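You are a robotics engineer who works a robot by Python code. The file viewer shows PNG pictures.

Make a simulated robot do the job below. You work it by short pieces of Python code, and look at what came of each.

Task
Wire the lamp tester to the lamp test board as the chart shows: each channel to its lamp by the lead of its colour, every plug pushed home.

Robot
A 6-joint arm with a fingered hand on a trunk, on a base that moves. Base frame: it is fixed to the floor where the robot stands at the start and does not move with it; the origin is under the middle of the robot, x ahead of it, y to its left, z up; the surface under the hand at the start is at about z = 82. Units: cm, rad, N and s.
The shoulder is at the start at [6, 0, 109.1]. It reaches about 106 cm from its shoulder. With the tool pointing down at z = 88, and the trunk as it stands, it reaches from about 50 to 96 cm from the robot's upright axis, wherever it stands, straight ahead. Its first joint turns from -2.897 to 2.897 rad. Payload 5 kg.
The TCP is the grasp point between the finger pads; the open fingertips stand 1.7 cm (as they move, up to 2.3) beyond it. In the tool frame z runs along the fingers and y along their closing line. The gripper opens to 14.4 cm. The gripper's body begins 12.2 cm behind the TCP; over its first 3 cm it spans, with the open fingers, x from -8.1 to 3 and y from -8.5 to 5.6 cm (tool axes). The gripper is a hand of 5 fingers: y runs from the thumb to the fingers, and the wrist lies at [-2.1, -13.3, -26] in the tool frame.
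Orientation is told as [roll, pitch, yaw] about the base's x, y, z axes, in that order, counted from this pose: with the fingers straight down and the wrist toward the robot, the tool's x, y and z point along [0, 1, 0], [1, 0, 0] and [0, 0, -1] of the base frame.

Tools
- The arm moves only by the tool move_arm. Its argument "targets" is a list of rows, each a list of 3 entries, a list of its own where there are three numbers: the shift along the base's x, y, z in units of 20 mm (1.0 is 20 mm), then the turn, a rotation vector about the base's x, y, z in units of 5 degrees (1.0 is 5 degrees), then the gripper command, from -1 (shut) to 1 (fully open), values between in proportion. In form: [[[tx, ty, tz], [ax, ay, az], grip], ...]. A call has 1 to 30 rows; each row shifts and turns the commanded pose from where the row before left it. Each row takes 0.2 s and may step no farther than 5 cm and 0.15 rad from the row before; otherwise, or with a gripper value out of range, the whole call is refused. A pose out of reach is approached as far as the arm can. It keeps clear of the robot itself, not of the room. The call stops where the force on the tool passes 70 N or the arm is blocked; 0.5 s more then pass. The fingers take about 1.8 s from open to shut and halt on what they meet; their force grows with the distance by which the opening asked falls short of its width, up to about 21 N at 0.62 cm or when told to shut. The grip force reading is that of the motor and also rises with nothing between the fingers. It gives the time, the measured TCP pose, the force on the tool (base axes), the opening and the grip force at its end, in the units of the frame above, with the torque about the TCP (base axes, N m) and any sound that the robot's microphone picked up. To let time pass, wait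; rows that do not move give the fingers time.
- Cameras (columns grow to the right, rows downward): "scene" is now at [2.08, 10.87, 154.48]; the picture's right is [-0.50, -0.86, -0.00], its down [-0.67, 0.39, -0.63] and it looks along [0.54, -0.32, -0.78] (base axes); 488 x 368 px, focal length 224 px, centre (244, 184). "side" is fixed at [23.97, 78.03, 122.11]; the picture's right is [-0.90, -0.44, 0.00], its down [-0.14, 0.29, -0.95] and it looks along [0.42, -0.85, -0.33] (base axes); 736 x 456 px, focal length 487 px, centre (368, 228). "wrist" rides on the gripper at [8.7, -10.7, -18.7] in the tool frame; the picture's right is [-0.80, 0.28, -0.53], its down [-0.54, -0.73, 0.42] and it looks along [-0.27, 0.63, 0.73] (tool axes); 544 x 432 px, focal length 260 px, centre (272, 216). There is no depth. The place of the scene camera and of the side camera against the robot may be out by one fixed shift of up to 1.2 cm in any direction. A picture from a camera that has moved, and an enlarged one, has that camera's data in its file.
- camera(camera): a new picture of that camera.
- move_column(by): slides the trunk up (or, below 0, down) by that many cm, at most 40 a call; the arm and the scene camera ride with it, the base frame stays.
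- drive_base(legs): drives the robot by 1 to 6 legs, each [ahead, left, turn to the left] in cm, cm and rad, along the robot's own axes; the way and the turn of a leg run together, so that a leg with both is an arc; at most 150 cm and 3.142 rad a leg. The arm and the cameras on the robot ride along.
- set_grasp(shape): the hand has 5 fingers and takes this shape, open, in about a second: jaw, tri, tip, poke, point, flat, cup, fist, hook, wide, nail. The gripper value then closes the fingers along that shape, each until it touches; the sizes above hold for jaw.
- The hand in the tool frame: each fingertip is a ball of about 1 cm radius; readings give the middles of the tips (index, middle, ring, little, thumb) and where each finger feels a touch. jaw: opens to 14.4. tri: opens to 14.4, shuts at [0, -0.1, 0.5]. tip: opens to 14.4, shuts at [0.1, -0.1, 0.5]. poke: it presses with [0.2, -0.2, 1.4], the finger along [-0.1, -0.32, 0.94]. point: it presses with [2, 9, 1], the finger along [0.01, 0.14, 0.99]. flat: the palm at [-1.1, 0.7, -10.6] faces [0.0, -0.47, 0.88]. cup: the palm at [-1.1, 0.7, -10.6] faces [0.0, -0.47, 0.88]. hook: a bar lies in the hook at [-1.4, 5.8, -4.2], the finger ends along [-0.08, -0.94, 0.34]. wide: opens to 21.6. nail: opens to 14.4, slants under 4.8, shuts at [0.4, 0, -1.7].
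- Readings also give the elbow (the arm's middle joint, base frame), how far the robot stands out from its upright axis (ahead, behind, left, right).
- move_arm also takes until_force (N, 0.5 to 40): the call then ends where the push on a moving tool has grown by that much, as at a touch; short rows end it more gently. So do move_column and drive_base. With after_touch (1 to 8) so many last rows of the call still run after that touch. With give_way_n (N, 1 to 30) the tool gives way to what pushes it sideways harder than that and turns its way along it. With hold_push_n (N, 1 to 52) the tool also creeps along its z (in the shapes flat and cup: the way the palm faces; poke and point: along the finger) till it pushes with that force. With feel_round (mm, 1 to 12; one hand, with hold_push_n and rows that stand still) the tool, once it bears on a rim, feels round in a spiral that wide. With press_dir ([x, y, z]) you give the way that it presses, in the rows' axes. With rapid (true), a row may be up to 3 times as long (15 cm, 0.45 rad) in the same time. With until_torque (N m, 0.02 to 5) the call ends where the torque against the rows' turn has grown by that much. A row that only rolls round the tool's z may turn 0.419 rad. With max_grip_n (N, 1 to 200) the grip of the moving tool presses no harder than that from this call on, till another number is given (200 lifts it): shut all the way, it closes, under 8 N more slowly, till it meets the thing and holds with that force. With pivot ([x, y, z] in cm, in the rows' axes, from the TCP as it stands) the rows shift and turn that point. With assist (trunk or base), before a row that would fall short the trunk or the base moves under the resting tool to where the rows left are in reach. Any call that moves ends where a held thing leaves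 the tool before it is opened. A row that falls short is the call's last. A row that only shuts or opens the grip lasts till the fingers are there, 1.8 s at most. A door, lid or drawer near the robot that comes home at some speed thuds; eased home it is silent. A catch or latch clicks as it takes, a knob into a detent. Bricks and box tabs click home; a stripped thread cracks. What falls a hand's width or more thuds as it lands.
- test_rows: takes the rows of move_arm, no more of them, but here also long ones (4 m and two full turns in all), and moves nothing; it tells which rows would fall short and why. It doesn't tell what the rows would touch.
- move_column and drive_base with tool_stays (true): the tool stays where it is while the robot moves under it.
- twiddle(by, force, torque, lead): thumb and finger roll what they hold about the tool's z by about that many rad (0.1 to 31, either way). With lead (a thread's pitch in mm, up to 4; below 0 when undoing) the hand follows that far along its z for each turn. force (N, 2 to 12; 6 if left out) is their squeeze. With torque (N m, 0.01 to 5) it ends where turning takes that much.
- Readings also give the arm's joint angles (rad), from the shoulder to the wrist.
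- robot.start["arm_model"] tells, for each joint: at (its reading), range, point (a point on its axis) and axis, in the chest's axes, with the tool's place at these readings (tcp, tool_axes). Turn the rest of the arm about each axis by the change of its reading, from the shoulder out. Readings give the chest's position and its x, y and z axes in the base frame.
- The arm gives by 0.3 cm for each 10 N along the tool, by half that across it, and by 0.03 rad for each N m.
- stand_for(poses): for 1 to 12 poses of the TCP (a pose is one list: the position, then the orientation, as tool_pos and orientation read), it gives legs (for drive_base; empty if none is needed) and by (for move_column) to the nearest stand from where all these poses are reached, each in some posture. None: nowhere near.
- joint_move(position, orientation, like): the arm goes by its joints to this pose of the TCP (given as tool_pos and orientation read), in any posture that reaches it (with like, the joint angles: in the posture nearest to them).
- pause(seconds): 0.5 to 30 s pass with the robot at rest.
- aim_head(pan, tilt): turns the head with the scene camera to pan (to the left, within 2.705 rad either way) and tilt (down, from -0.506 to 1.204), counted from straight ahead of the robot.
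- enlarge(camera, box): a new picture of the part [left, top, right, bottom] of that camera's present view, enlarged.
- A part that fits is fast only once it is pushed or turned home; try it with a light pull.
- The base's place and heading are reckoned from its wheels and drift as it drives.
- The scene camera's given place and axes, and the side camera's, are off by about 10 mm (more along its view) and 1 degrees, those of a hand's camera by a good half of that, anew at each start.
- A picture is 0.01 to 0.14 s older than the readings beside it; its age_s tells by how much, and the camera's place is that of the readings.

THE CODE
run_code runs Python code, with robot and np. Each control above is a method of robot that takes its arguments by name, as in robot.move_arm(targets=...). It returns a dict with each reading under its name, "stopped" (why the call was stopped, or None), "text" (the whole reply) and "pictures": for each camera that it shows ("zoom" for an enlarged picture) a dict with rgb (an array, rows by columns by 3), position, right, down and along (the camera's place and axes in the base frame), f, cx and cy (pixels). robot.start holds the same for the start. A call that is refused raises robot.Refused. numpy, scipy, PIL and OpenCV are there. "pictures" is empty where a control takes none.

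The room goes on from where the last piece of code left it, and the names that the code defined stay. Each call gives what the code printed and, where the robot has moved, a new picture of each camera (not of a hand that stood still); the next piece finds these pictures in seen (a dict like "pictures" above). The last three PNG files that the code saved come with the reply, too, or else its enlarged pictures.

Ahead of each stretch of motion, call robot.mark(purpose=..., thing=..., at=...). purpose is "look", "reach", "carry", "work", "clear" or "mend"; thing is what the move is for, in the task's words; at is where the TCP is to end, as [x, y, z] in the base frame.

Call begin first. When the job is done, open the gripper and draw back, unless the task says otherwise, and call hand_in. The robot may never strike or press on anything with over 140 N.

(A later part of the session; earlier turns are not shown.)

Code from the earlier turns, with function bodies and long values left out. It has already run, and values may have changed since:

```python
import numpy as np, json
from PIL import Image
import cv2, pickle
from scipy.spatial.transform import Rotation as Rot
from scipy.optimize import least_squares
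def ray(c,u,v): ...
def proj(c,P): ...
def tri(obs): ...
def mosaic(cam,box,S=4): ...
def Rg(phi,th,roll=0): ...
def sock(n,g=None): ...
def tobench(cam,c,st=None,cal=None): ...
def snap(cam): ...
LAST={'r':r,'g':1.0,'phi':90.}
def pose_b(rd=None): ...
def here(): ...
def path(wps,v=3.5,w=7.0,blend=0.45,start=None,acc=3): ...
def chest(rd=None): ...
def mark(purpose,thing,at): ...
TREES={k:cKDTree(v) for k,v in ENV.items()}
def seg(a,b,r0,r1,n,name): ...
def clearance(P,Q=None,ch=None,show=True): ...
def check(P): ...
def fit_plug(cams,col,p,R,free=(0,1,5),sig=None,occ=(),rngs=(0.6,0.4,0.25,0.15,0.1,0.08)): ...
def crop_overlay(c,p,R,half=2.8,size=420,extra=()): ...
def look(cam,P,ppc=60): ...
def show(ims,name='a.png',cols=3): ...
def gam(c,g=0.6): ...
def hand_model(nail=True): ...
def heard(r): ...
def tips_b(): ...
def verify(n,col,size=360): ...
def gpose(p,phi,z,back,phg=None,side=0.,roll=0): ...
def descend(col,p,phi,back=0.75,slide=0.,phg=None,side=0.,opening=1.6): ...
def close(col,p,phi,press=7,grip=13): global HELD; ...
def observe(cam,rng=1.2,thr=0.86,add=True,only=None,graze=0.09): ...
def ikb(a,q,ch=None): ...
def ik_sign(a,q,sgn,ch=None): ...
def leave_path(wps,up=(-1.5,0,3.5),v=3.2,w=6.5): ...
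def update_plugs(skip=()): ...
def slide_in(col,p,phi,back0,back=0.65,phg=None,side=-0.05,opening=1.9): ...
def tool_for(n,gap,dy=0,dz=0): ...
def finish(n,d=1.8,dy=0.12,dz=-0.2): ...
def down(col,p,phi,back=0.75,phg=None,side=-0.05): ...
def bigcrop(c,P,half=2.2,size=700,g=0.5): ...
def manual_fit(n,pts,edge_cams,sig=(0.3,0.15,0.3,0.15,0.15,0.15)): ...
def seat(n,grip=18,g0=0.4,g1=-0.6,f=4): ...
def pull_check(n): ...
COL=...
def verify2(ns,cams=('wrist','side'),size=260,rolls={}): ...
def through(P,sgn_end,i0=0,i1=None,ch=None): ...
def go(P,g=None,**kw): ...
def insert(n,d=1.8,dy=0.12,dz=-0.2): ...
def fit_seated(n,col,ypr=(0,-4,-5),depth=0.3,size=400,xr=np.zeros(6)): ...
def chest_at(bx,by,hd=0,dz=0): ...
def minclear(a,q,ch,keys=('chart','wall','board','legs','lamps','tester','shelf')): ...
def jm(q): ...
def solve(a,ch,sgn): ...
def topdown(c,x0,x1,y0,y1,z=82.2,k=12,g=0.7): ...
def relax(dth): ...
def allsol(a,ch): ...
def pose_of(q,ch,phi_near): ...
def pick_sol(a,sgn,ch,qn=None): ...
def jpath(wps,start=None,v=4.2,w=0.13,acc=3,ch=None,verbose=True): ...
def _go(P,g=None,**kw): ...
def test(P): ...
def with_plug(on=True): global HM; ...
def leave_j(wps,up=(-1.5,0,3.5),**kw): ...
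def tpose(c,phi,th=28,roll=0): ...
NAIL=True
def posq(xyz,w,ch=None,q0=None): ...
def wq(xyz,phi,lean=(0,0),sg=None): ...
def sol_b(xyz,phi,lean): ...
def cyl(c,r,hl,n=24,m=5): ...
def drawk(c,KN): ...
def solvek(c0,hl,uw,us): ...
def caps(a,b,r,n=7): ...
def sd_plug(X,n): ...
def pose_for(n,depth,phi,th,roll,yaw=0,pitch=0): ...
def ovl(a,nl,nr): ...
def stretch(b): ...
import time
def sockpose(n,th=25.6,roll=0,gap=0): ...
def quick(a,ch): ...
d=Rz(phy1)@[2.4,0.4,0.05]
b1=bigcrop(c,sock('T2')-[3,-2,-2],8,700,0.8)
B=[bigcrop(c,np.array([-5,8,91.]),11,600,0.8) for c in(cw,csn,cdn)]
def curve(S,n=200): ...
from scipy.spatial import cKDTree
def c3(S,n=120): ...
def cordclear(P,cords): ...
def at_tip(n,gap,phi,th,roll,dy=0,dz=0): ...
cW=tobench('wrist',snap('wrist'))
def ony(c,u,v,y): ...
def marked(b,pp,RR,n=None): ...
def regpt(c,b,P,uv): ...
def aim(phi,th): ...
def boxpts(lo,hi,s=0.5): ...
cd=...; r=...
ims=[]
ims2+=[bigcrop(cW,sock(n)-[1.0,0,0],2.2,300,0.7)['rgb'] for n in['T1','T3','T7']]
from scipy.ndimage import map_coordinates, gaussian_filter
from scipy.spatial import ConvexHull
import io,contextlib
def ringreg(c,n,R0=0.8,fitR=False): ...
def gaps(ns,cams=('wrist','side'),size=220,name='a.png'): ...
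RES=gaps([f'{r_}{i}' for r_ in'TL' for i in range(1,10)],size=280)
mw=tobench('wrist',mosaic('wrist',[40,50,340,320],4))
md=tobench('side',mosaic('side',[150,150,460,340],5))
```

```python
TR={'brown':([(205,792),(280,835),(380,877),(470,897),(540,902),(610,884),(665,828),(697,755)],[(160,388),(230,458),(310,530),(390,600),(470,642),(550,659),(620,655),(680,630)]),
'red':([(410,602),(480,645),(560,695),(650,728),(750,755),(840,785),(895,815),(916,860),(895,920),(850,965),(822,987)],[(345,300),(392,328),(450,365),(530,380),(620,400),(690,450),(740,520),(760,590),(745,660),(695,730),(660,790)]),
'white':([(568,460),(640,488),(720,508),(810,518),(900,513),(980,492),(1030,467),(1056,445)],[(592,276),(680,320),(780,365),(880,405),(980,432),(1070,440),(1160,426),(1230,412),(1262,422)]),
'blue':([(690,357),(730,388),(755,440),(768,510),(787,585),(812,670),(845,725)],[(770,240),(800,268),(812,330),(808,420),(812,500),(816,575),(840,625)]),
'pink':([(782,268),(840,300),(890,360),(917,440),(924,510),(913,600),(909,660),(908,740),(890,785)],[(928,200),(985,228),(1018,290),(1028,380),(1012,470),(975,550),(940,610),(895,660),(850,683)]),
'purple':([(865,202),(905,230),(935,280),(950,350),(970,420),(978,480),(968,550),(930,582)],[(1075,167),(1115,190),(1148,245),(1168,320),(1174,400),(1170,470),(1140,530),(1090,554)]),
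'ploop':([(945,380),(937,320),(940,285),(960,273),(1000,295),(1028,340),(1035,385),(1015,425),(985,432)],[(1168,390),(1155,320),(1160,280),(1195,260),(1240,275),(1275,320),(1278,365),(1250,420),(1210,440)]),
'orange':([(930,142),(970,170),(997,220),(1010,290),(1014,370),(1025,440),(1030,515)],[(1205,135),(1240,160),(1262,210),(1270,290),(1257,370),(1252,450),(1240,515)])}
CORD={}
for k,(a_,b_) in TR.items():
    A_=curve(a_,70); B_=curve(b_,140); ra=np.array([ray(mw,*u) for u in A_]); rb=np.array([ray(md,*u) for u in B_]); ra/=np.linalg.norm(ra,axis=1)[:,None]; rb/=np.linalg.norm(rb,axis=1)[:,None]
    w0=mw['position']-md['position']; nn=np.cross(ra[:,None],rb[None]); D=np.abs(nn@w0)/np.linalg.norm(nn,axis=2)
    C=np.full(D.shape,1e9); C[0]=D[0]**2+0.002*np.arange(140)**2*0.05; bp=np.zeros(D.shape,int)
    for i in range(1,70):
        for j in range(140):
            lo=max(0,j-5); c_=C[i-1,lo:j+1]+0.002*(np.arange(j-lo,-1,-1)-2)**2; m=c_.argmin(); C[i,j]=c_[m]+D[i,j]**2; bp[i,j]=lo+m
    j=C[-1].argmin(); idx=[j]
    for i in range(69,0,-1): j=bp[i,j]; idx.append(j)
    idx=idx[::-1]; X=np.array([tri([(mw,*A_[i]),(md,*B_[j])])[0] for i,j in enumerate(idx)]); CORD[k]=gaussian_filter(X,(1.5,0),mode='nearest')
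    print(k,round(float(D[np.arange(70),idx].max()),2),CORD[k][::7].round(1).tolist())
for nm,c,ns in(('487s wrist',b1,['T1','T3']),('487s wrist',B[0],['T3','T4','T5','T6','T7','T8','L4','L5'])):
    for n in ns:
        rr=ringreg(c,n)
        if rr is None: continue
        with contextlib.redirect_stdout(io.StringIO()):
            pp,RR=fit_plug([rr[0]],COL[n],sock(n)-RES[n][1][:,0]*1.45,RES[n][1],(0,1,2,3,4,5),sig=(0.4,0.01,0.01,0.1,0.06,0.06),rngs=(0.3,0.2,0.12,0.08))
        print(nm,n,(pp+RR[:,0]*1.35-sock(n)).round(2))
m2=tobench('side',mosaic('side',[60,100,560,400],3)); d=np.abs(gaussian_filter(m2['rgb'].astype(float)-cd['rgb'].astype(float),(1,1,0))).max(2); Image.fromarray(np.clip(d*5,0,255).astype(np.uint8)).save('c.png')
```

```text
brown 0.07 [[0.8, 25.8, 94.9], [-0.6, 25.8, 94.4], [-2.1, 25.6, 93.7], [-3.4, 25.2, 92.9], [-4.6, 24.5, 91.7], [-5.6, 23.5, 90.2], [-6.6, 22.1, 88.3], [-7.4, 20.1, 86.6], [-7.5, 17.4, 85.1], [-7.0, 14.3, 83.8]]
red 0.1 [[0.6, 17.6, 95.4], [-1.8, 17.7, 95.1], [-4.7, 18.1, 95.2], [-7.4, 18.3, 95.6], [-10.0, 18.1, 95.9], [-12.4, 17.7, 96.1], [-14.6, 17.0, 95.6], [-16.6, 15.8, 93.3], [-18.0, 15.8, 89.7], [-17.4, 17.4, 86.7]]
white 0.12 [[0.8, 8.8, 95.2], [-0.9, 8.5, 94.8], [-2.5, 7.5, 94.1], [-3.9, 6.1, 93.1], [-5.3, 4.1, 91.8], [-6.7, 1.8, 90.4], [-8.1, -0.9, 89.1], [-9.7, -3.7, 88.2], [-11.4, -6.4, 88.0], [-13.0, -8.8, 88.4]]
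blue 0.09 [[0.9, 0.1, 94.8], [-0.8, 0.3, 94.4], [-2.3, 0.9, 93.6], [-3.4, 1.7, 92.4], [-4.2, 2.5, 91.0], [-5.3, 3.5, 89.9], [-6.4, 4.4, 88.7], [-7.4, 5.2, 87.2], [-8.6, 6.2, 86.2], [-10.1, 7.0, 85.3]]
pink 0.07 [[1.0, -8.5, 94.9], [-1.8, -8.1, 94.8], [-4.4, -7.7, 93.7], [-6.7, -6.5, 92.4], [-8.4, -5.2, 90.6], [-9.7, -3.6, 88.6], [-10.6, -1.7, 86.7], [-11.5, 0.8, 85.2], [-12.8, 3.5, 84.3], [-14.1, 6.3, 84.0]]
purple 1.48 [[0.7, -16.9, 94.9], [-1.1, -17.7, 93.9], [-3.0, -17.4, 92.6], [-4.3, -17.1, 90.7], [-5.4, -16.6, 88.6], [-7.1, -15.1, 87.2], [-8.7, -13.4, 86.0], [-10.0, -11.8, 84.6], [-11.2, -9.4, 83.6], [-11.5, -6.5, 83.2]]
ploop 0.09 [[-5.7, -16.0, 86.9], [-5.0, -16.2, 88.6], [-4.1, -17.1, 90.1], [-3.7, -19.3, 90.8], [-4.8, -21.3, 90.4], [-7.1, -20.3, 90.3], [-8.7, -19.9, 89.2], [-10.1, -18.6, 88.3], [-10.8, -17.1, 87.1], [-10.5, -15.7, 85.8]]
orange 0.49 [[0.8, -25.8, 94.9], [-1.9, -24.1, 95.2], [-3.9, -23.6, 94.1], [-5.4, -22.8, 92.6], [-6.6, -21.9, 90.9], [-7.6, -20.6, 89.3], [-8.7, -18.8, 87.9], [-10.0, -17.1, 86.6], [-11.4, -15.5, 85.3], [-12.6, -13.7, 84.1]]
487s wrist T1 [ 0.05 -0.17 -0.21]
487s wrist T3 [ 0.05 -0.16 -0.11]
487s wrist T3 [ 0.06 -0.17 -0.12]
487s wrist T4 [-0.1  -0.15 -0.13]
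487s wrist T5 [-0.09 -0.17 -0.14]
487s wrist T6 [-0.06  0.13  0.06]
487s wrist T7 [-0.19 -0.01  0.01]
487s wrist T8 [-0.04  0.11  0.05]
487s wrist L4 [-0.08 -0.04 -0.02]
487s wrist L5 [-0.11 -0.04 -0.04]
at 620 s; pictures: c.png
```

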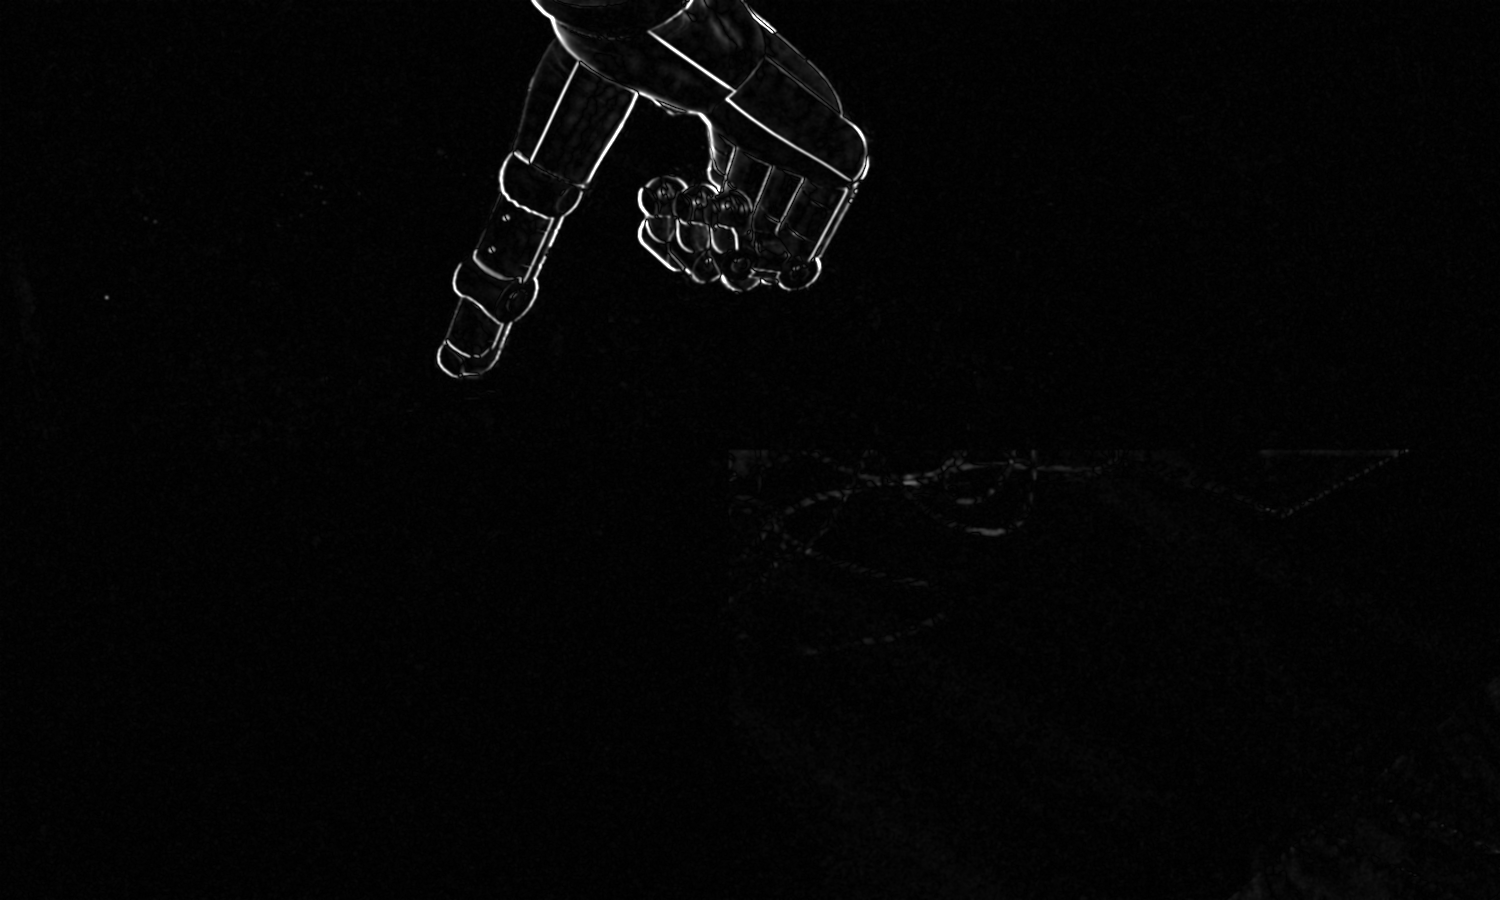

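```python
print(NAIL)
r=robot.camera(camera='side'); print([k for k in r]); 
rd=r if 'fingertips' in r else LAST['r']; LAST['r']={**LAST['r'],**{k:v for k,v in rd.items() if k!='pictures'}}; print(rd['fingertips'],rd['gripper_width'],here())
hs=tobench('side',mosaic('side',[150,20,370,240],4)); hw=tobench('wrist',mosaic('wrist',[190,110,480,400],3))
p_,R_=pose_b()
def drawm(c,M):
    im=gam(c,0.7)['rgb'].copy()
    for x,rr,nm in M:
        P_=p_+R_@np.array(x); d=(P_-c['position'])@c['along']
        if d>1: u=proj(c,P_); cv2.circle(im,(int(u[0]),int(u[1])),int(rr*c['f']/d),(0,255,0),1)
    return im
M=[h for h in hand_model(NAIL) if h[2] in('curled','palm')]+[(t,1.0,'tip') for t in rd['fingertips']]
Image.fromarray(drawm(hs,M)).save('a.png'); Image.fromarray(drawm(hw,M[-5:])).save('b.png')
```

```text
True
['stopped', 'text', 'taken', 'pictures']
[[0.03, 7.95, 0.32], [-1.2, -0.59, -6.73], [-3.51, -0.98, -7.76], [-5.22, -1.25, -8.76], [0.02, -8.19, 0.27]] 13.06 [-19.104  22.043 103.02    7.726  25.955   0.172]
at 623 s; pictures: a.png, b.png
```

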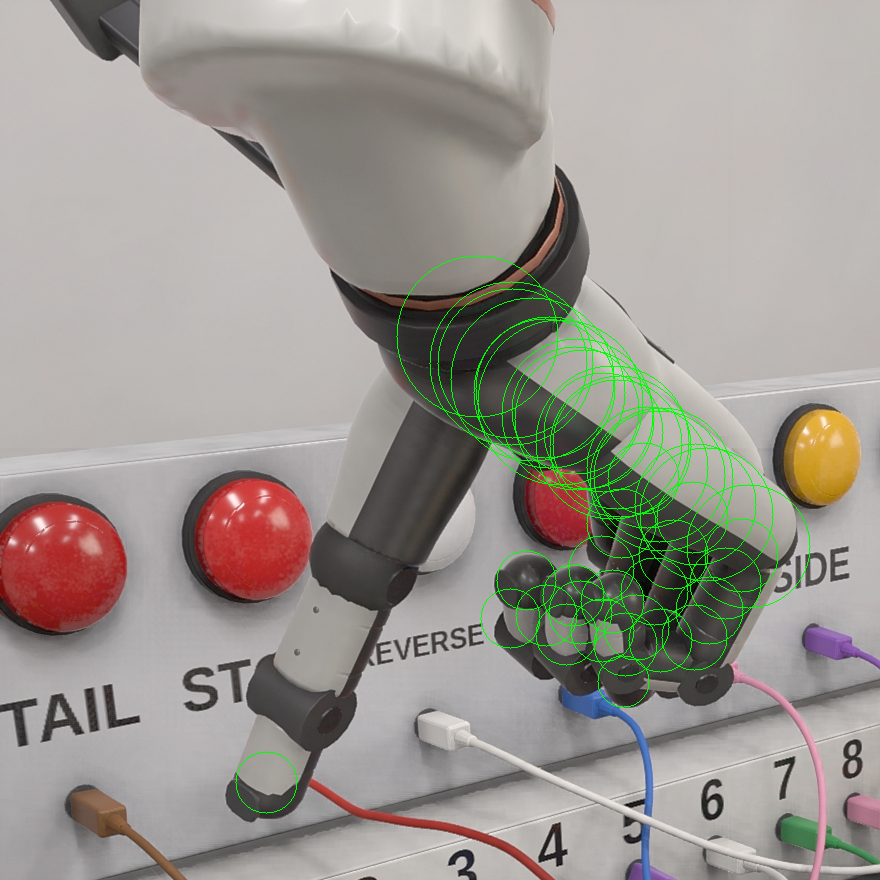

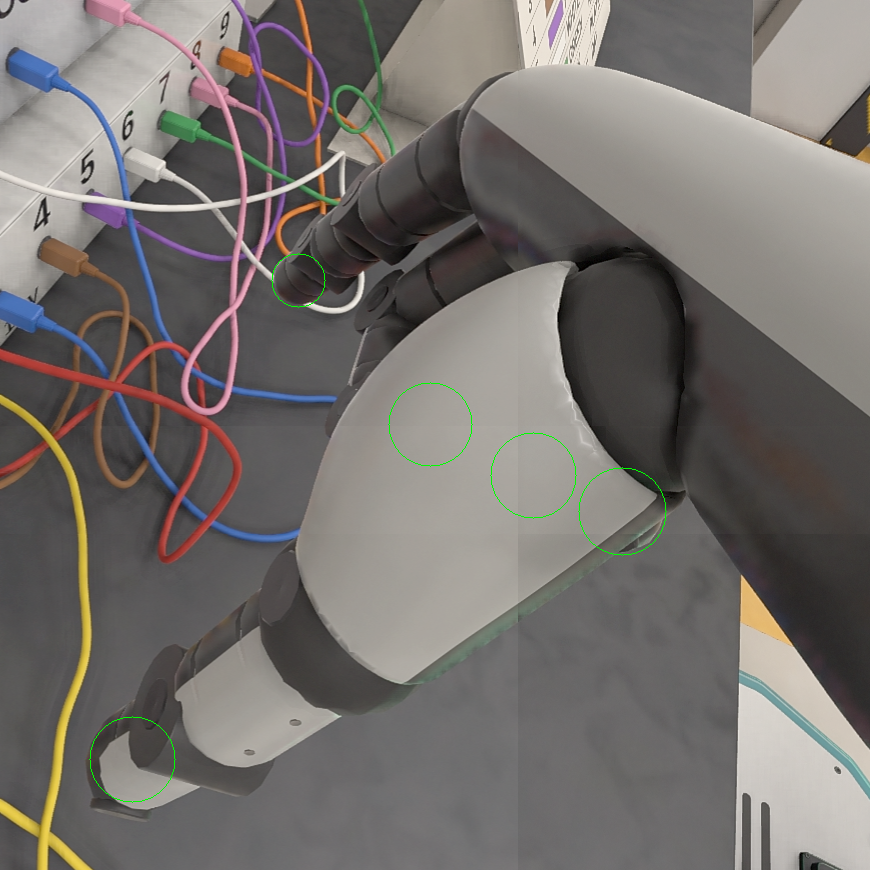

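```python
def open_model():
    H=[h for h in hand_model(True) if h[2] in('flange','palm','curled','camera')]
    H+=seg((0.9,-3.5,-13),(0.4,-6.3,-6.8),2.3,1.7,5,'thenar')+seg((0.4,-6.3,-6.8),(0.2,-7.5,-2.3),1.5,1.4,4,'thumb')+seg((0.2,-7.5,-2.3),(0,-8.25,0.35),1.25,1.1,4,'thumbtip')
    H+=seg((1,4,-9.5),(0.6,6.7,-5),1.2,1.1,4,'index')+seg((0.6,6.7,-5),(0.3,7.6,-2.2),1.1,1.0,3,'index')+seg((0.3,7.6,-2.2),(0.03,8.1,0.4),1.0,0.95,4,'indextip')
    return H
HM=open_model(); TIP={'thumb':np.array([0,-8.25,0.35]),'index':np.array([0.03,8.1,0.4])}
HP=np.array([h[0] for h in HM]); HR=np.array([h[1] for h in HM]); HN=[h[2] for h in HM]
CORD['purple']=c3([(0.7,-17.2,94.9),(-1.5,-17.3,94.2),(-3.2,-17.3,92.6),(-4.4,-17.1,90.5),(-5.2,-16.6,88.4),(-5.8,-16,86.9)],40)
CT={k:cKDTree(v) for k,v in CORD.items()}
def probe(n,dig,ang,back,dz=0.5,dy=0):
    return np.r_[sock(n)+[-back,dy,dz]-Rg(*ang)@TIP[dig],ang]
def pen(a):
    C=HP@Rg(*a[3:]).T+a[:3]; return {k:float((t.query(C)[0]-HR-0.2).min()) for k,t in CT.items()}
def hard(a,skip):
    C=HP@Rg(*a[3:]).T+a[:3]; m=np.array([x!=skip for x in HN]); d=min(float((TREES[k].query(C[m])[0]-HR[m]).min()) for k in('board','lamps','tester','plugs','chart','legs'))
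    return min(d,float((C[:,2]-HR-82).min()))
ch=chest(); qn=np.array(LAST['r']['joint angles']); BEST={}
for n in['T1','T3','T4','T7','T9','L8']:
    out=[]
    for dig,rolls in(('thumb',range(-50,1,10)),('index',range(0,61,10))):
        for phi in range(-40,61,10):
            for th in(5,15,25,35):
                for ro in rolls:
                    a=probe(n,dig,(phi,th,ro),5.2); hd=hard(probe(n,dig,(phi,th,ro),4.2),dig+'tip')
                    if hd<1.0: continue
                    pe=pen(a); 
                    if n=='L8': pe.pop('orange')
                    out.append((sum(min(v-0.5,0)**2 for v in pe.values()),dig,phi,th,ro,round(hd,1),{k:round(v,1) for k,v in pe.items() if v<0.5}))
    out.sort(key=lambda x:x[0]); BEST[n]=out; print(n); cnt={'thumb':0,'index':0}
    for x in out:
        if cnt[x[1]]>=4: continue
        a=probe(n,x[1],x[2:5],5.2); q,er=ikb(a,qn,ch)
        if er<0.3 and jm(q)>0.1: cnt[x[1]]+=1; print('  ',round(x[0],2),x[1:],q.round(2))
        if min(cnt.values())>=4: break
show([snap('side')['rgb']])
```

```text
T1
   0 ('index', -10, 15, 10, 1.0, {}) [-0.48  0.91  0.    1.06 -1.    1.6   2.03]
   0 ('index', -10, 15, 20, 1.9, {}) [-0.42  0.78  0.    1.22 -0.8   1.38  2.07]
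   0 ('index', 0, 5, 20, 1.4, {}) [-0.38  0.82  0.    1.13 -0.75  1.49  1.67]
   0 ('index', 0, 15, 10, 1.9, {}) [-0.48  0.8   0.    1.25 -0.97  1.41  2.01]
   0.47 ('thumb', -10, 25, -20, 1.7, {'brown': -0.0, 'red': 0.1}) [-0.47  0.86  0.    1.39 -1.57  1.74  2.2 ]
   0.6 ('thumb', 10, 15, -30, 1.7, {'brown': -0.1, 'red': 0.4, 'white': 0.0}) [-0.48  0.85  0.    1.42 -1.73  1.67  1.99]
   0.64 ('thumb', -10, 35, -20, 1.7, {'brown': -0.2, 'red': 0.2}) [-0.49  0.81  0.    1.54 -1.66  1.65  2.48]
   0.64 ('thumb', -10, 25, -10, 1.7, {'brown': 0.1, 'red': -0.2}) [-0.42  0.77  0.    1.48 -1.4   1.52  2.33]
T3
   0 ('thumb', -40, 25, -10, 1.0, {}) [-0.29  0.89  0.    1.27 -1.36  1.92  2.29]
   0 ('thumb', -40, 25, 0, 1.7, {}) [-0.25  0.78  0.    1.43 -1.18  1.64  2.48]
   0 ('thumb', -40, 35, 0, 1.8, {}) [-0.31  0.77  0.    1.52 -1.29  1.59  2.73]
   0 ('thumb', -30, 25, -10, 1.7, {}) [-0.29  0.81  0.    1.41 -1.37  1.72  2.32]
   0 ('index', -40, 5, 50, 1.4, {}) [-0.03  0.57  0.    1.51 -0.11  1.01  2.  ]
   0 ('index', -40, 5, 60, 1.8, {}) [0.05 0.5  0.   1.67 0.2  0.83 1.79]
   0 ('index', -40, 15, 50, 1.4, {}) [-0.09  0.51  0.    1.62 -0.22  0.83  2.33]
   0 ('index', -40, 15, 60, 1.8, {}) [-0.02  0.44  0.    1.78  0.12  0.62  2.12]
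T4
   0 ('index', 60, 5, 40, 1.2, {}) [ 0.09  0.73  0.    1.23 -0.31  1.41  0.06]
   0.01 ('thumb', 10, 5, -40, 1.6, {'blue': 0.4}) [-0.29  0.87  0.    1.45 -1.91  1.75  1.84]
   0.02 ('thumb', 20, 5, -40, 1.6, {'blue': 0.4}) [-0.28  0.79  0.    1.6  -1.98  1.57  1.98]
   0.02 ('thumb', 0, 15, -40, 1.6, {'blue': 0.4}) [-0.3   0.87  0.    1.48 -1.92  1.8   1.99]
   0.07 ('thumb', 30, 5, -40, 1.6, {'blue': 0.2}) [-0.26  0.72  0.    1.73 -2.09  1.4   2.11]
   0.09 ('index', 50, 5, 40, 1.3, {'blue': 0.2}) [ 0.08  0.71  0.    1.27 -0.3   1.38  0.25]
   0.1 ('index', 40, 35, 60, 1.5, {'blue': 0.2}) [0.29 0.67 0.   1.47 0.3  1.26 0.37]
   0.11 ('index', 60, 5, 0, 1.9, {'blue': 0.2}) [-0.11  0.37  0.    2.03 -1.21  0.4   1.56]
T7
   0 ('thumb', -40, 25, -10, 1.4, {}) [ 0.03  0.81  0.    1.41 -1.39  1.61  2.3 ]
   0 ('thumb', -40, 25, 0, 1.7, {}) [ 0.08  0.73  0.    1.52 -1.23  1.38  2.41]
   0 ('thumb', -40, 35, -10, 1.7, {}) [-0.    0.78  0.    1.55 -1.5   1.51  2.58]
   0 ('thumb', -40, 35, 0, 1.8, {}) [ 0.04  0.71  0.    1.64 -1.37  1.29  2.72]
   0 ('index', -40, 5, 50, 1.4, {}) [ 0.31  0.65  0.    1.38 -0.09  1.14  1.6 ]
   0 ('index', -40, 5, 60, 1.9, {}) [0.4  0.61 0.   1.48 0.18 1.06 1.4 ]
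   0 ('index', -40, 15, 50, 1.4, {}) [ 0.27  0.56  0.    1.55 -0.09  0.89  1.87]
   0 ('index', -40, 15, 60, 2.0, {}) [0.35 0.52 0.   1.65 0.24 0.8  1.6 ]
T9
   0 ('index', -10, 5, 60, 1.8, {}) [ 0.57  0.98  0.    0.86 -0.11  1.69  0.65]
   0 ('index', 0, 5, 60, 1.6, {}) [ 0.56  1.09  0.    0.65 -0.23  1.89  0.44]
   0 ('index', 10, 5, 60, 1.4, {}) [ 0.55  1.34  0.    0.21 -0.46  2.26  0.15]
   0 ('index', 10, 15, 60, 1.6, {}) [ 0.58  1.    0.    0.84 -0.1   1.72  0.41]
   0.0 ('thumb', -20, 35, -50, 1.6, {'ploop': 0.5}) [ 0.07  0.94  0.    1.57 -2.31  1.8   2.33]
   0.01 ('thumb', -10, 25, -50, 1.6, {'ploop': 0.4}) [ 0.08  0.9   0.    1.58 -2.28  1.7   2.25]
   0.03 ('thumb', 0, 15, -50, 1.6, {'purple': 0.4, 'ploop': 0.4}) [ 0.09  0.89  0.    1.57 -2.26  1.62  2.16]
   0.05 ('thumb', 20, 5, -50, 1.6, {'ploop': 0.3}) [ 0.13  0.81  0.    1.69 -2.41  1.44  2.21]
L8
   0 ('thumb', -40, 15, -10, 1.3, {}) [ 0.27  1.09  0.    0.63 -1.47  1.93  1.51]
   0 ('thumb', -40, 15, 0, 1.2, {}) [ 0.32  0.99  0.    0.79 -1.23  1.73  1.63]
   0 ('thumb', -40, 25, -20, 1.1, {}) [ 0.2   1.    0.    0.89 -1.64  1.82  1.8 ]
   0 ('thumb', -40, 25, 0, 1.1, {}) [ 0.3   0.85  0.    1.09 -1.23  1.47  1.99]
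   0 ('index', -10, 15, 60, 1.3, {}) [ 0.6   1.14  0.    0.36 -0.19  1.94  0.74]
   0 ('index', -10, 25, 60, 1.3, {}) [0.6  0.84 0.   0.92 0.07 1.45 0.94]
   0 ('index', -10, 35, 60, 1.3, {}) [0.59 0.69 0.   1.21 0.24 1.13 1.07]
   0 ('index', 0, 15, 10, 1.9, {}) [ 0.25  0.69  0.    1.22 -0.81  1.12  1.38]
at 625 s; pictures: a.png
```

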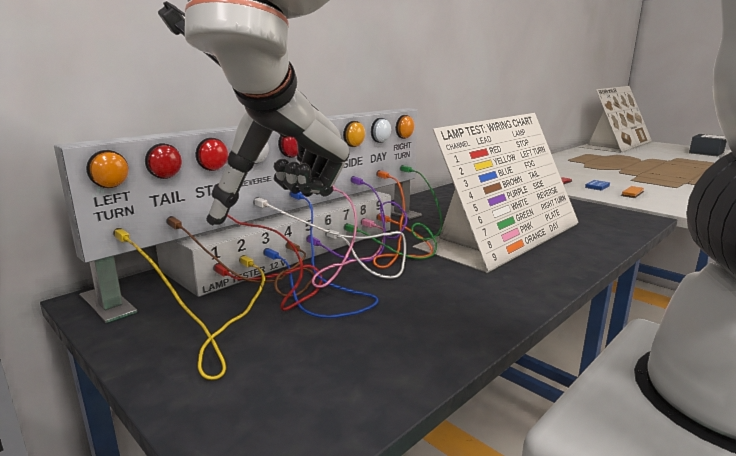

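```python
def trace(ca,a_,cb_,b_):
    A_=curve(a_,70); B_=curve(b_,140); ra=np.array([ray(ca,*u) for u in A_]); rb=np.array([ray(cb_,*u) for u in B_]); ra/=np.linalg.norm(ra,axis=1)[:,None]; rb/=np.linalg.norm(rb,axis=1)[:,None]
    w0=ca['position']-cb_['position']; nn=np.cross(ra[:,None],rb[None]); D=np.abs(nn@w0)/np.linalg.norm(nn,axis=2)
    C=np.full(D.shape,1e9); C[0]=D[0]**2+0.0001*np.arange(140)**2; bp=np.zeros(D.shape,int)
    for i in range(1,70):
        for j in range(140):
            lo=max(0,j-5); c_=C[i-1,lo:j+1]+0.002*(np.arange(j-lo,-1,-1)-2)**2; m=c_.argmin(); C[i,j]=c_[m]+D[i,j]**2; bp[i,j]=lo+m
    j=C[-1].argmin(); idx=[j]
    for i in range(69,0,-1): j=bp[i,j]; idx.append(j)
    idx=idx[::-1]; X=gaussian_filter(np.array([tri([(ca,*A_[i]),(cb_,*B_[j])])[0] for i,j in enumerate(idx)]),(1.5,0),mode='nearest'); print(round(float(D[np.arange(70),idx].max()),2),X[::8].round(1).tolist()); return X
fw=tobench('wrist',snap('wrist')); fs=tobench('side',snap('side'))
CORD['yellow']=trace(fw,[(22,316),(60,336),(100,351),(150,368),(190,379),(222,402),(237,428)],fs,[(131,240),(160,268),(185,301),(205,327),(213,340),(224,366)])
CORD['green']=trace(mw,[(985,92),(1030,130),(1065,200),(1095,290),(1108,360),(1095,410)],md,[(1318,103),(1365,130),(1410,200),(1445,290),(1458,380),(1440,425),(1400,443)])
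CT={k:cKDTree(v) for k,v in CORD.items()}
def penT(a,ex=()):
    C=HP@Rg(*a[3:]).T+a[:3]; return {k:float((t.query(C)[0]-HR-0.2).min()) for k,t in CT.items() if k not in ex}
def sweep(n,dig,ang,dirn,L=10):
    a=probe(n,dig,ang,5.6); worst={}
    for s in np.r_[0,1,2,3,4.5,6,8,10]:
        for k,v in penT(a+np.r_[np.array(dirn)*s,0,0,0],('orange',) if n=='L8' else ()).items(): worst[k]=min(worst.get(k,9),v)
    return worst
DIRS=[np.array(d)/np.linalg.norm(d) for d in[(x,y,1) for x in(0,-0.35,-0.7) for y in(-0.35,0,0.35,0.7)]]
tg=['T1','T3','T4','T7','T9','L8']; TAB={}
t0=time.time()
for dig,rolls in(('thumb',(-45,-35,-25,-15,0)),('index',(10,25,40,55))):
    for phi in(-40,-25,-10,5,20):
        for th in(10,20,30):
            for ro in rolls:
                ang=(phi,th,ro); row={}
                for n in tg:
                    if hard(probe(n,dig,ang,4.2),dig+'tip')<1.0: continue
                    p0=penT(probe(n,dig,ang,5.2),('orange',) if n=='L8' else ())
                    if min(p0.values())<-0.8: continue
                    row[n]=max(((min(sweep(n,dig,ang,d).values()),i) for i,d in enumerate(DIRS)))
                TAB[(dig,)+ang]=row
print(time.time()-t0)
def score(row,ns): return sum(min(row.get(n,(-1.5,))[0],0.6) for n in ns)
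for ns in(tg,['T1','T3','T7','L8']):
    for k in sorted(TAB,key=lambda k:-score(TAB[k],ns))[:8]: print(k,{n:(round(v[0],1),v[1]) for n,v in TAB[k].items()})
    print()
for n in tg: print(n,[(k,round(TAB[k][n][0],1),TAB[k][n][1]) for k in sorted([k for k in TAB if n in TAB[k]],key=lambda k:-TAB[k][n][0])[:6]])
show([fs['rgb']])
```

```text
0.15 [[0.1, 34.2, 95.1], [-2.5, 34.2, 94.8], [-4.9, 33.9, 94.0], [-7.2, 33.4, 92.7], [-9.5, 33.0, 91.1], [-11.9, 32.3, 88.7], [-14.5, 31.5, 85.9], [-17.8, 31.2, 83.4], [-21.1, 32.0, 82.7]]
0.1 [[0.7, -34.3, 95.1], [-1.4, -34.8, 94.1], [-3.7, -34.0, 93.0], [-5.6, -33.5, 91.3], [-7.3, -32.9, 89.5], [-9.1, -31.9, 87.8], [-10.8, -30.6, 86.2], [-12.5, -28.3, 85.0], [-13.5, -25.4, 84.0]]
15.594449281692505
('thumb', -25, 30, -25) {'T1': (-0.6, 2), 'T3': (0.7, 10), 'T4': (-0.1, 11), 'T7': (0.6, 10), 'T9': (-0.7, 7), 'L8': (6.6, 10)}
('thumb', 5, 20, -35) {'T1': (-0.7, 9), 'T3': (1.1, 10), 'T4': (-0.1, 11), 'T7': (0.5, 10), 'T9': (-0.7, 7), 'L8': (6.6, 10)}
('index', 20, 10, 10) {'T1': (0.3, 1), 'T3': (0.3, 8), 'T7': (0.9, 10), 'T9': (-0.6, 3), 'L8': (4.5, 11)}
('thumb', -10, 30, -35) {'T3': (0.5, 10), 'T4': (-0.1, 11), 'T7': (0.4, 10), 'T9': (-0.6, 7), 'L8': (6.6, 10)}
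('index', 20, 20, 10) {'T1': (0.2, 1), 'T3': (-0.2, 8), 'T4': (-1.0, 11), 'T7': (1.4, 10), 'T9': (-0.8, 5), 'L8': (4.5, 11)}
('thumb', -10, 30, -25) {'T1': (-0.7, 6), 'T3': (1.1, 10), 'T4': (-0.3, 11), 'T7': (1.4, 10), 'L8': (6.6, 10)}
('index', 5, 20, 25) {'T1': (0.2, 1), 'T3': (0.3, 9), 'T7': (1.2, 10), 'T9': (-1.0, 11), 'L8': (6.7, 10)}
('thumb', 5, 20, -25) {'T1': (-0.4, 9), 'T3': (1.9, 10), 'T4': (-0.4, 11), 'T7': (0.2, 11), 'L8': (6.6, 10)}

('index', 20, 10, 10) {'T1': (0.3, 1), 'T3': (0.3, 8), 'T7': (0.9, 10), 'T9': (-0.6, 3), 'L8': (4.5, 11)}
('index', 5, 20, 25) {'T1': (0.2, 1), 'T3': (0.3, 9), 'T7': (1.2, 10), 'T9': (-1.0, 11), 'L8': (6.7, 10)}
('thumb', -25, 30, 0) {'T1': (-0.5, 5), 'T3': (1.1, 10), 'T4': (-0.9, 11), 'T7': (1.9, 9), 'L8': (6.6, 10)}
('thumb', -25, 30, -25) {'T1': (-0.6, 2), 'T3': (0.7, 10), 'T4': (-0.1, 11), 'T7': (0.6, 10), 'T9': (-0.7, 7), 'L8': (6.6, 10)}
('index', 20, 20, 10) {'T1': (0.2, 1), 'T3': (-0.2, 8), 'T4': (-1.0, 11), 'T7': (1.4, 10), 'T9': (-0.8, 5), 'L8': (4.5, 11)}
('thumb', -10, 30, -25) {'T1': (-0.7, 6), 'T3': (1.1, 10), 'T4': (-0.3, 11), 'T7': (1.4, 10), 'L8': (6.6, 10)}
('thumb', -40, 30, 0) {'T1': (-0.7, 5), 'T3': (1.4, 10), 'T4': (-0.6, 11), 'T7': (1.9, 9), 'L8': (6.6, 10)}
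('index', 20, 30, 25) {'T1': (-0.7, 10), 'T3': (1.1, 9), 'T7': (2.6, 9), 'L8': (6.7, 10)}

T1 [(('index', 20, 10, 10), 0.3, 1), (('index', 5, 10, 25), 0.2, 1), (('index', 20, 20, 10), 0.2, 1), (('index', 5, 20, 25), 0.2, 1), (('index', 5, 20, 10), 0.1, 1), (('index', 5, 30, 25), 0.1, 1)]
T3 [(('thumb', -40, 20, 0), 2.6, 10), (('index', -40, 10, 55), 2.4, 9), (('index', -10, 20, 55), 2.3, 10), (('index', -25, 10, 55), 2.3, 10), (('index', 5, 30, 55), 2.2, 10), (('index', 5, 20, 40), 2.2, 10)]
T4 [(('thumb', 5, 10, -45), 0.1, 7), (('thumb', 5, 10, -35), 0.0, 7), (('thumb', 20, 10, -45), 0.0, 7), (('thumb', 5, 20, -45), -0.0, 7), (('thumb', -10, 30, -35), -0.1, 11), (('thumb', 5, 20, -35), -0.1, 11)]
T7 [(('index', 20, 30, 40), 3.1, 9), (('index', 20, 20, 40), 3.1, 9), (('index', -10, 30, 55), 3.0, 9), (('index', -10, 20, 55), 2.9, 9), (('index', -25, 10, 55), 2.8, 9), (('index', 20, 10, 40), 2.7, 9)]
T9 [(('thumb', -25, 30, -45), 0.2, 3), (('thumb', -10, 20, -45), 0.1, 3), (('thumb', 5, 10, -45), 0.0, 3), (('thumb', -10, 30, -45), -0.0, 3), (('thumb', 5, 20, -45), -0.2, 3), (('thumb', 20, 10, -45), -0.2, 3)]
L8 [(('index', 5, 20, 25), 6.7, 10), (('index', 5, 20, 40), 6.7, 10), (('index', 20, 20, 25), 6.7, 10), (('index', 20, 30, 25), 6.7, 10), (('index', 5, 30, 25), 6.7, 10), (('index', 5, 30, 40), 6.7, 10)]
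at 627 s; pictures: a.png
```

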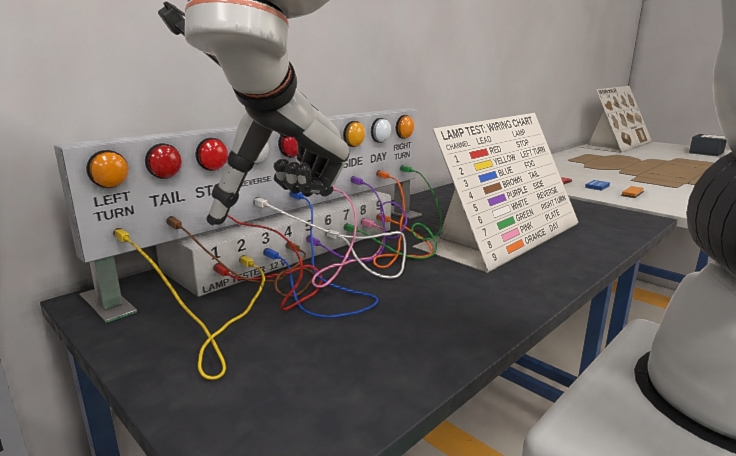

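```python
def press_pose(n,ang,gap,dz=0.45,dy=0.0):
    pp,RR=RES[n]; e=pp-RR[:,0]*2.35
    return np.r_[e+[-0.97-0.15-gap,dy,dz]-Rg(*ang)@TIP['index'],ang]
def cordrep(P):
    w={}
    for i,a in enumerate(P):
        C=HP@Rg(*a[3:]).T+a[:3]
        for k,t in CT.items():
            d=t.query(C)[0]-HR-0.2; j=d.argmin()
            if d[j]<1.0 and d[j]<w.get(k,(9,))[0]: w[k]=(round(float(d[j]),2),HN[j],i)
    print('cords',w); return w
ang=(8,17,22); a=press_pose('T1',ang,0.5); print(a,RES['T1'][0]-RES['T1'][1][:,0]*2.35)
for an in[(5,20,25),(8,17,22),(12,15,18),(15,15,25),(10,15,30)]:
    a=press_pose('T1',an,0.5); print(an,end=' '); cordrep(path([a+[-1,0.3,11,0,0,0],a+[0,0,4,0,0,0],a],v=0.8,w=2))
show([fs['rgb']])
```

```text
[-6.711 27.945 90.139  8.    17.    22.   ] [-3.921 20.667 86.308]
(5, 20, 25) cords {'red': (0.04, 'index', 27), 'brown': (0.36, 'indextip', 32), 'yellow': (0.43, 'thumbtip', 32)}
(8, 17, 22) cords {'red': (0.27, 'index', 27), 'brown': (0.38, 'indextip', 32), 'yellow': (0.59, 'thumbtip', 32)}
(12, 15, 18) cords {'red': (0.62, 'index', 26), 'brown': (0.38, 'indextip', 31), 'yellow': (0.73, 'thumbtip', 31)}
(15, 15, 25) cords {'red': (-0.4, 'palm', 30), 'brown': (0.43, 'indextip', 28)}
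(10, 15, 30) cords {'red': (-0.59, 'index', 31), 'brown': (0.43, 'indextip', 29)}
at 627 s; pictures: a.png
```

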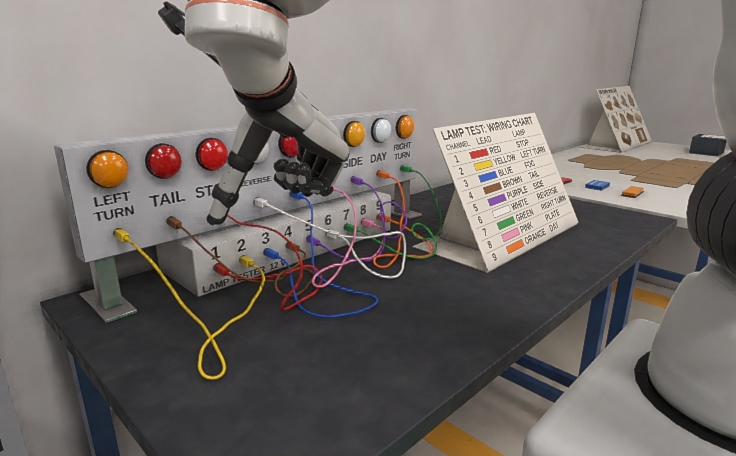

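```python
ang=(12,15,19); a=press_pose('T1',ang,0.5)
P=path([a+[-1.2,0.3,12,0,0,0],a+[0,0,4,0,0,0],a],v=2.2,w=5,blend=0.4); Q=check(P); cordrep(P)
a2=a+[2.2,0,0,0,0,0]; q,_=ikb(a2,Q[-1]); clearance(np.array([a2]),np.array([q]))
def itip():
    p_,R_=pose_b(); return p_+R_@np.array(LAST['r']['fingertips'][0])
def pressview(n,name='a.png'):
    pp,RR=RES[n]; e=pp-RR[:,0]*2.35; ims=[]
    for k in('wrist','side'):
        c=look(k,e+[0.8,0,0],60)
        if c is None: continue
        b=bigcrop(c,e+[0.8,0,0],4,600,0.65); im=b['rgb'].copy(); t=itip(); u=proj(b,t); cv2.circle(im,(int(u[0]),int(u[1])),int(0.97*b['f']/((t-b['position'])@b['along'])),(0,255,0),1)
        u=proj(b,e); cv2.drawMarker(im,(int(u[0]),int(u[1])),(255,255,0),0,10); ims.append(im)
    show(ims,name); print('tip - relief end',itip()-e)
if test(P):
    mark('reach','red lead plug in channel 1',a); r=go(P,1.0); print(r['fingertips'][0],r.get('touch')); pressview('T1')
```

```text
rows 13 ik err 0.0 min|q6| 1.08 max dq 0.1 q end [-0.402  0.626  0.     1.492 -0.748  1.082  1.861]
clear: [(0.8, 'indextip', 'plugs', 13), (2.4, 'index', 'plugs', 13), (3.8, 'indextip', 'table', 13)]
cords {'red': (0.68, 'index', 10), 'brown': (0.39, 'indextip', 13), 'yellow': (0.77, 'thumbtip', 13)}
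clear: [(-0.8, 'indextip', 'plugs', 0), (1.5, 'index', 'plugs', 0), (2.4, 'indextip', 'tester', 0), (2.7, 'index', 'tester', 0), (3.8, 'indextip', 'table', 0)]
test: every row is in reach
t 632.6 stopped: None | pose [-7.106 27.957 89.76  11.966 14.725 18.621] | F [-0.033  0.094  0.9  ] w 13.01 gf 0.0 | q [-0.403, 0.628, 0.0, 1.491, -0.756, 1.087, 1.862]
[0.1, 8.15, 0.39] None
tip - relief end [-1.415 -0.115  0.516]
at 633 s; pictures: scene, wrist, side, a.png
```

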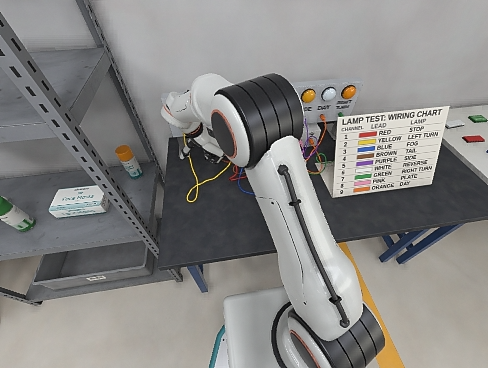

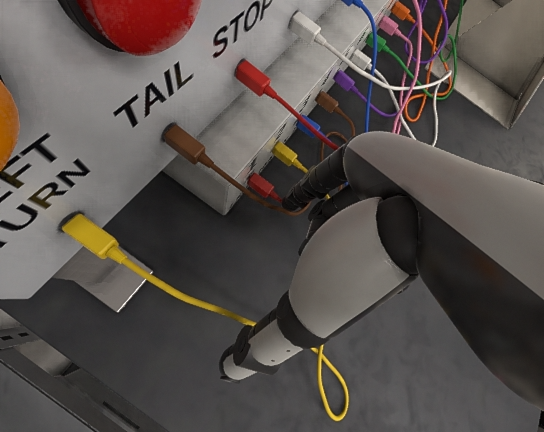

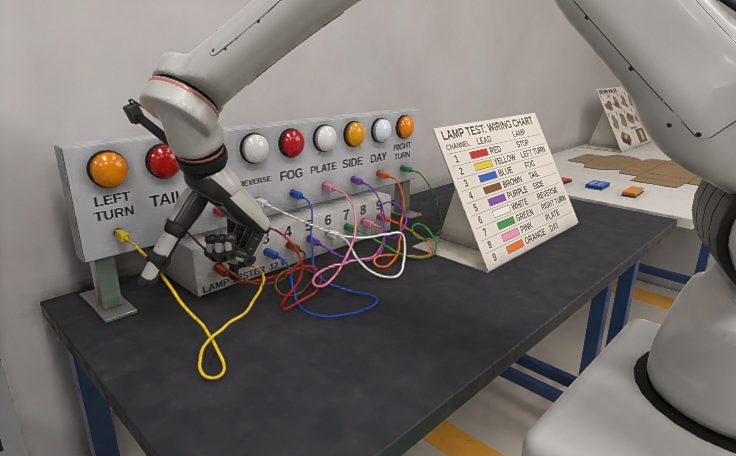

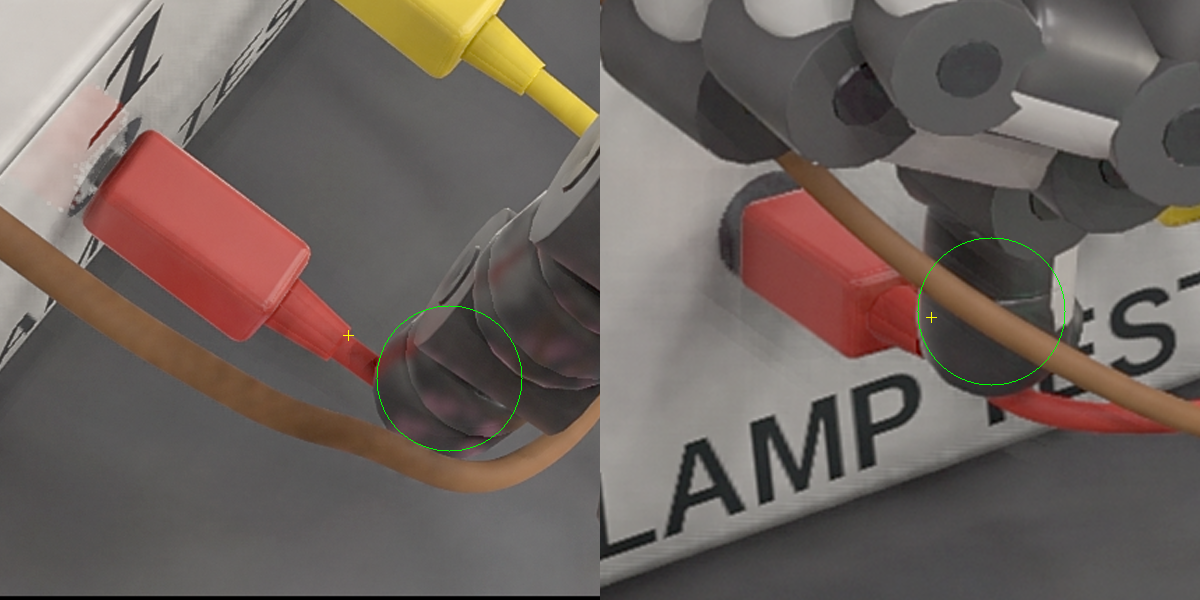

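```python
def gapcrop(n,size=450):
    c=look('wrist',sock(n)-[0.6,0,0],100); return bigcrop(c,sock(n)-[0.7,0,0],1.5,size,0.65)['rgb']
g0=gapcrop('T1'); h=here()
mark('work','red lead plug home in channel 1',h+[1,0,0,0,0,0])
P=np.array([h+[0.18*i,0.12*min(1,i/2),-0.08*min(1,i/2),0,0,0] for i in range(11)])
r=go(P,1.0,until_force=3.5); print(heard(r),r['fingertips'][0],r.get('touch'))
pressview('T1'); show([g0,gapcrop('T1')],'b.png')
```

```text
t 636.8 stopped: stopped in row 6: the force on the tool changed by as much as was asked; the commanded pose now lies on the row's line, as far along as the tool got | pose [-6.993 28.028 89.65  11.221 14.381 18.678] | F [-4.039 -0.572  0.5  ] w 12.97 gf 0.0 | q [-0.403, 0.648, 0.0, 1.463, -0.754, 1.11, 1.855]
[] [0.0, 7.02, 0.74] None
tip - relief end [-1.643  1.099  0.414]
at 638 s; pictures: scene, wrist, side, a.png, b.png
```

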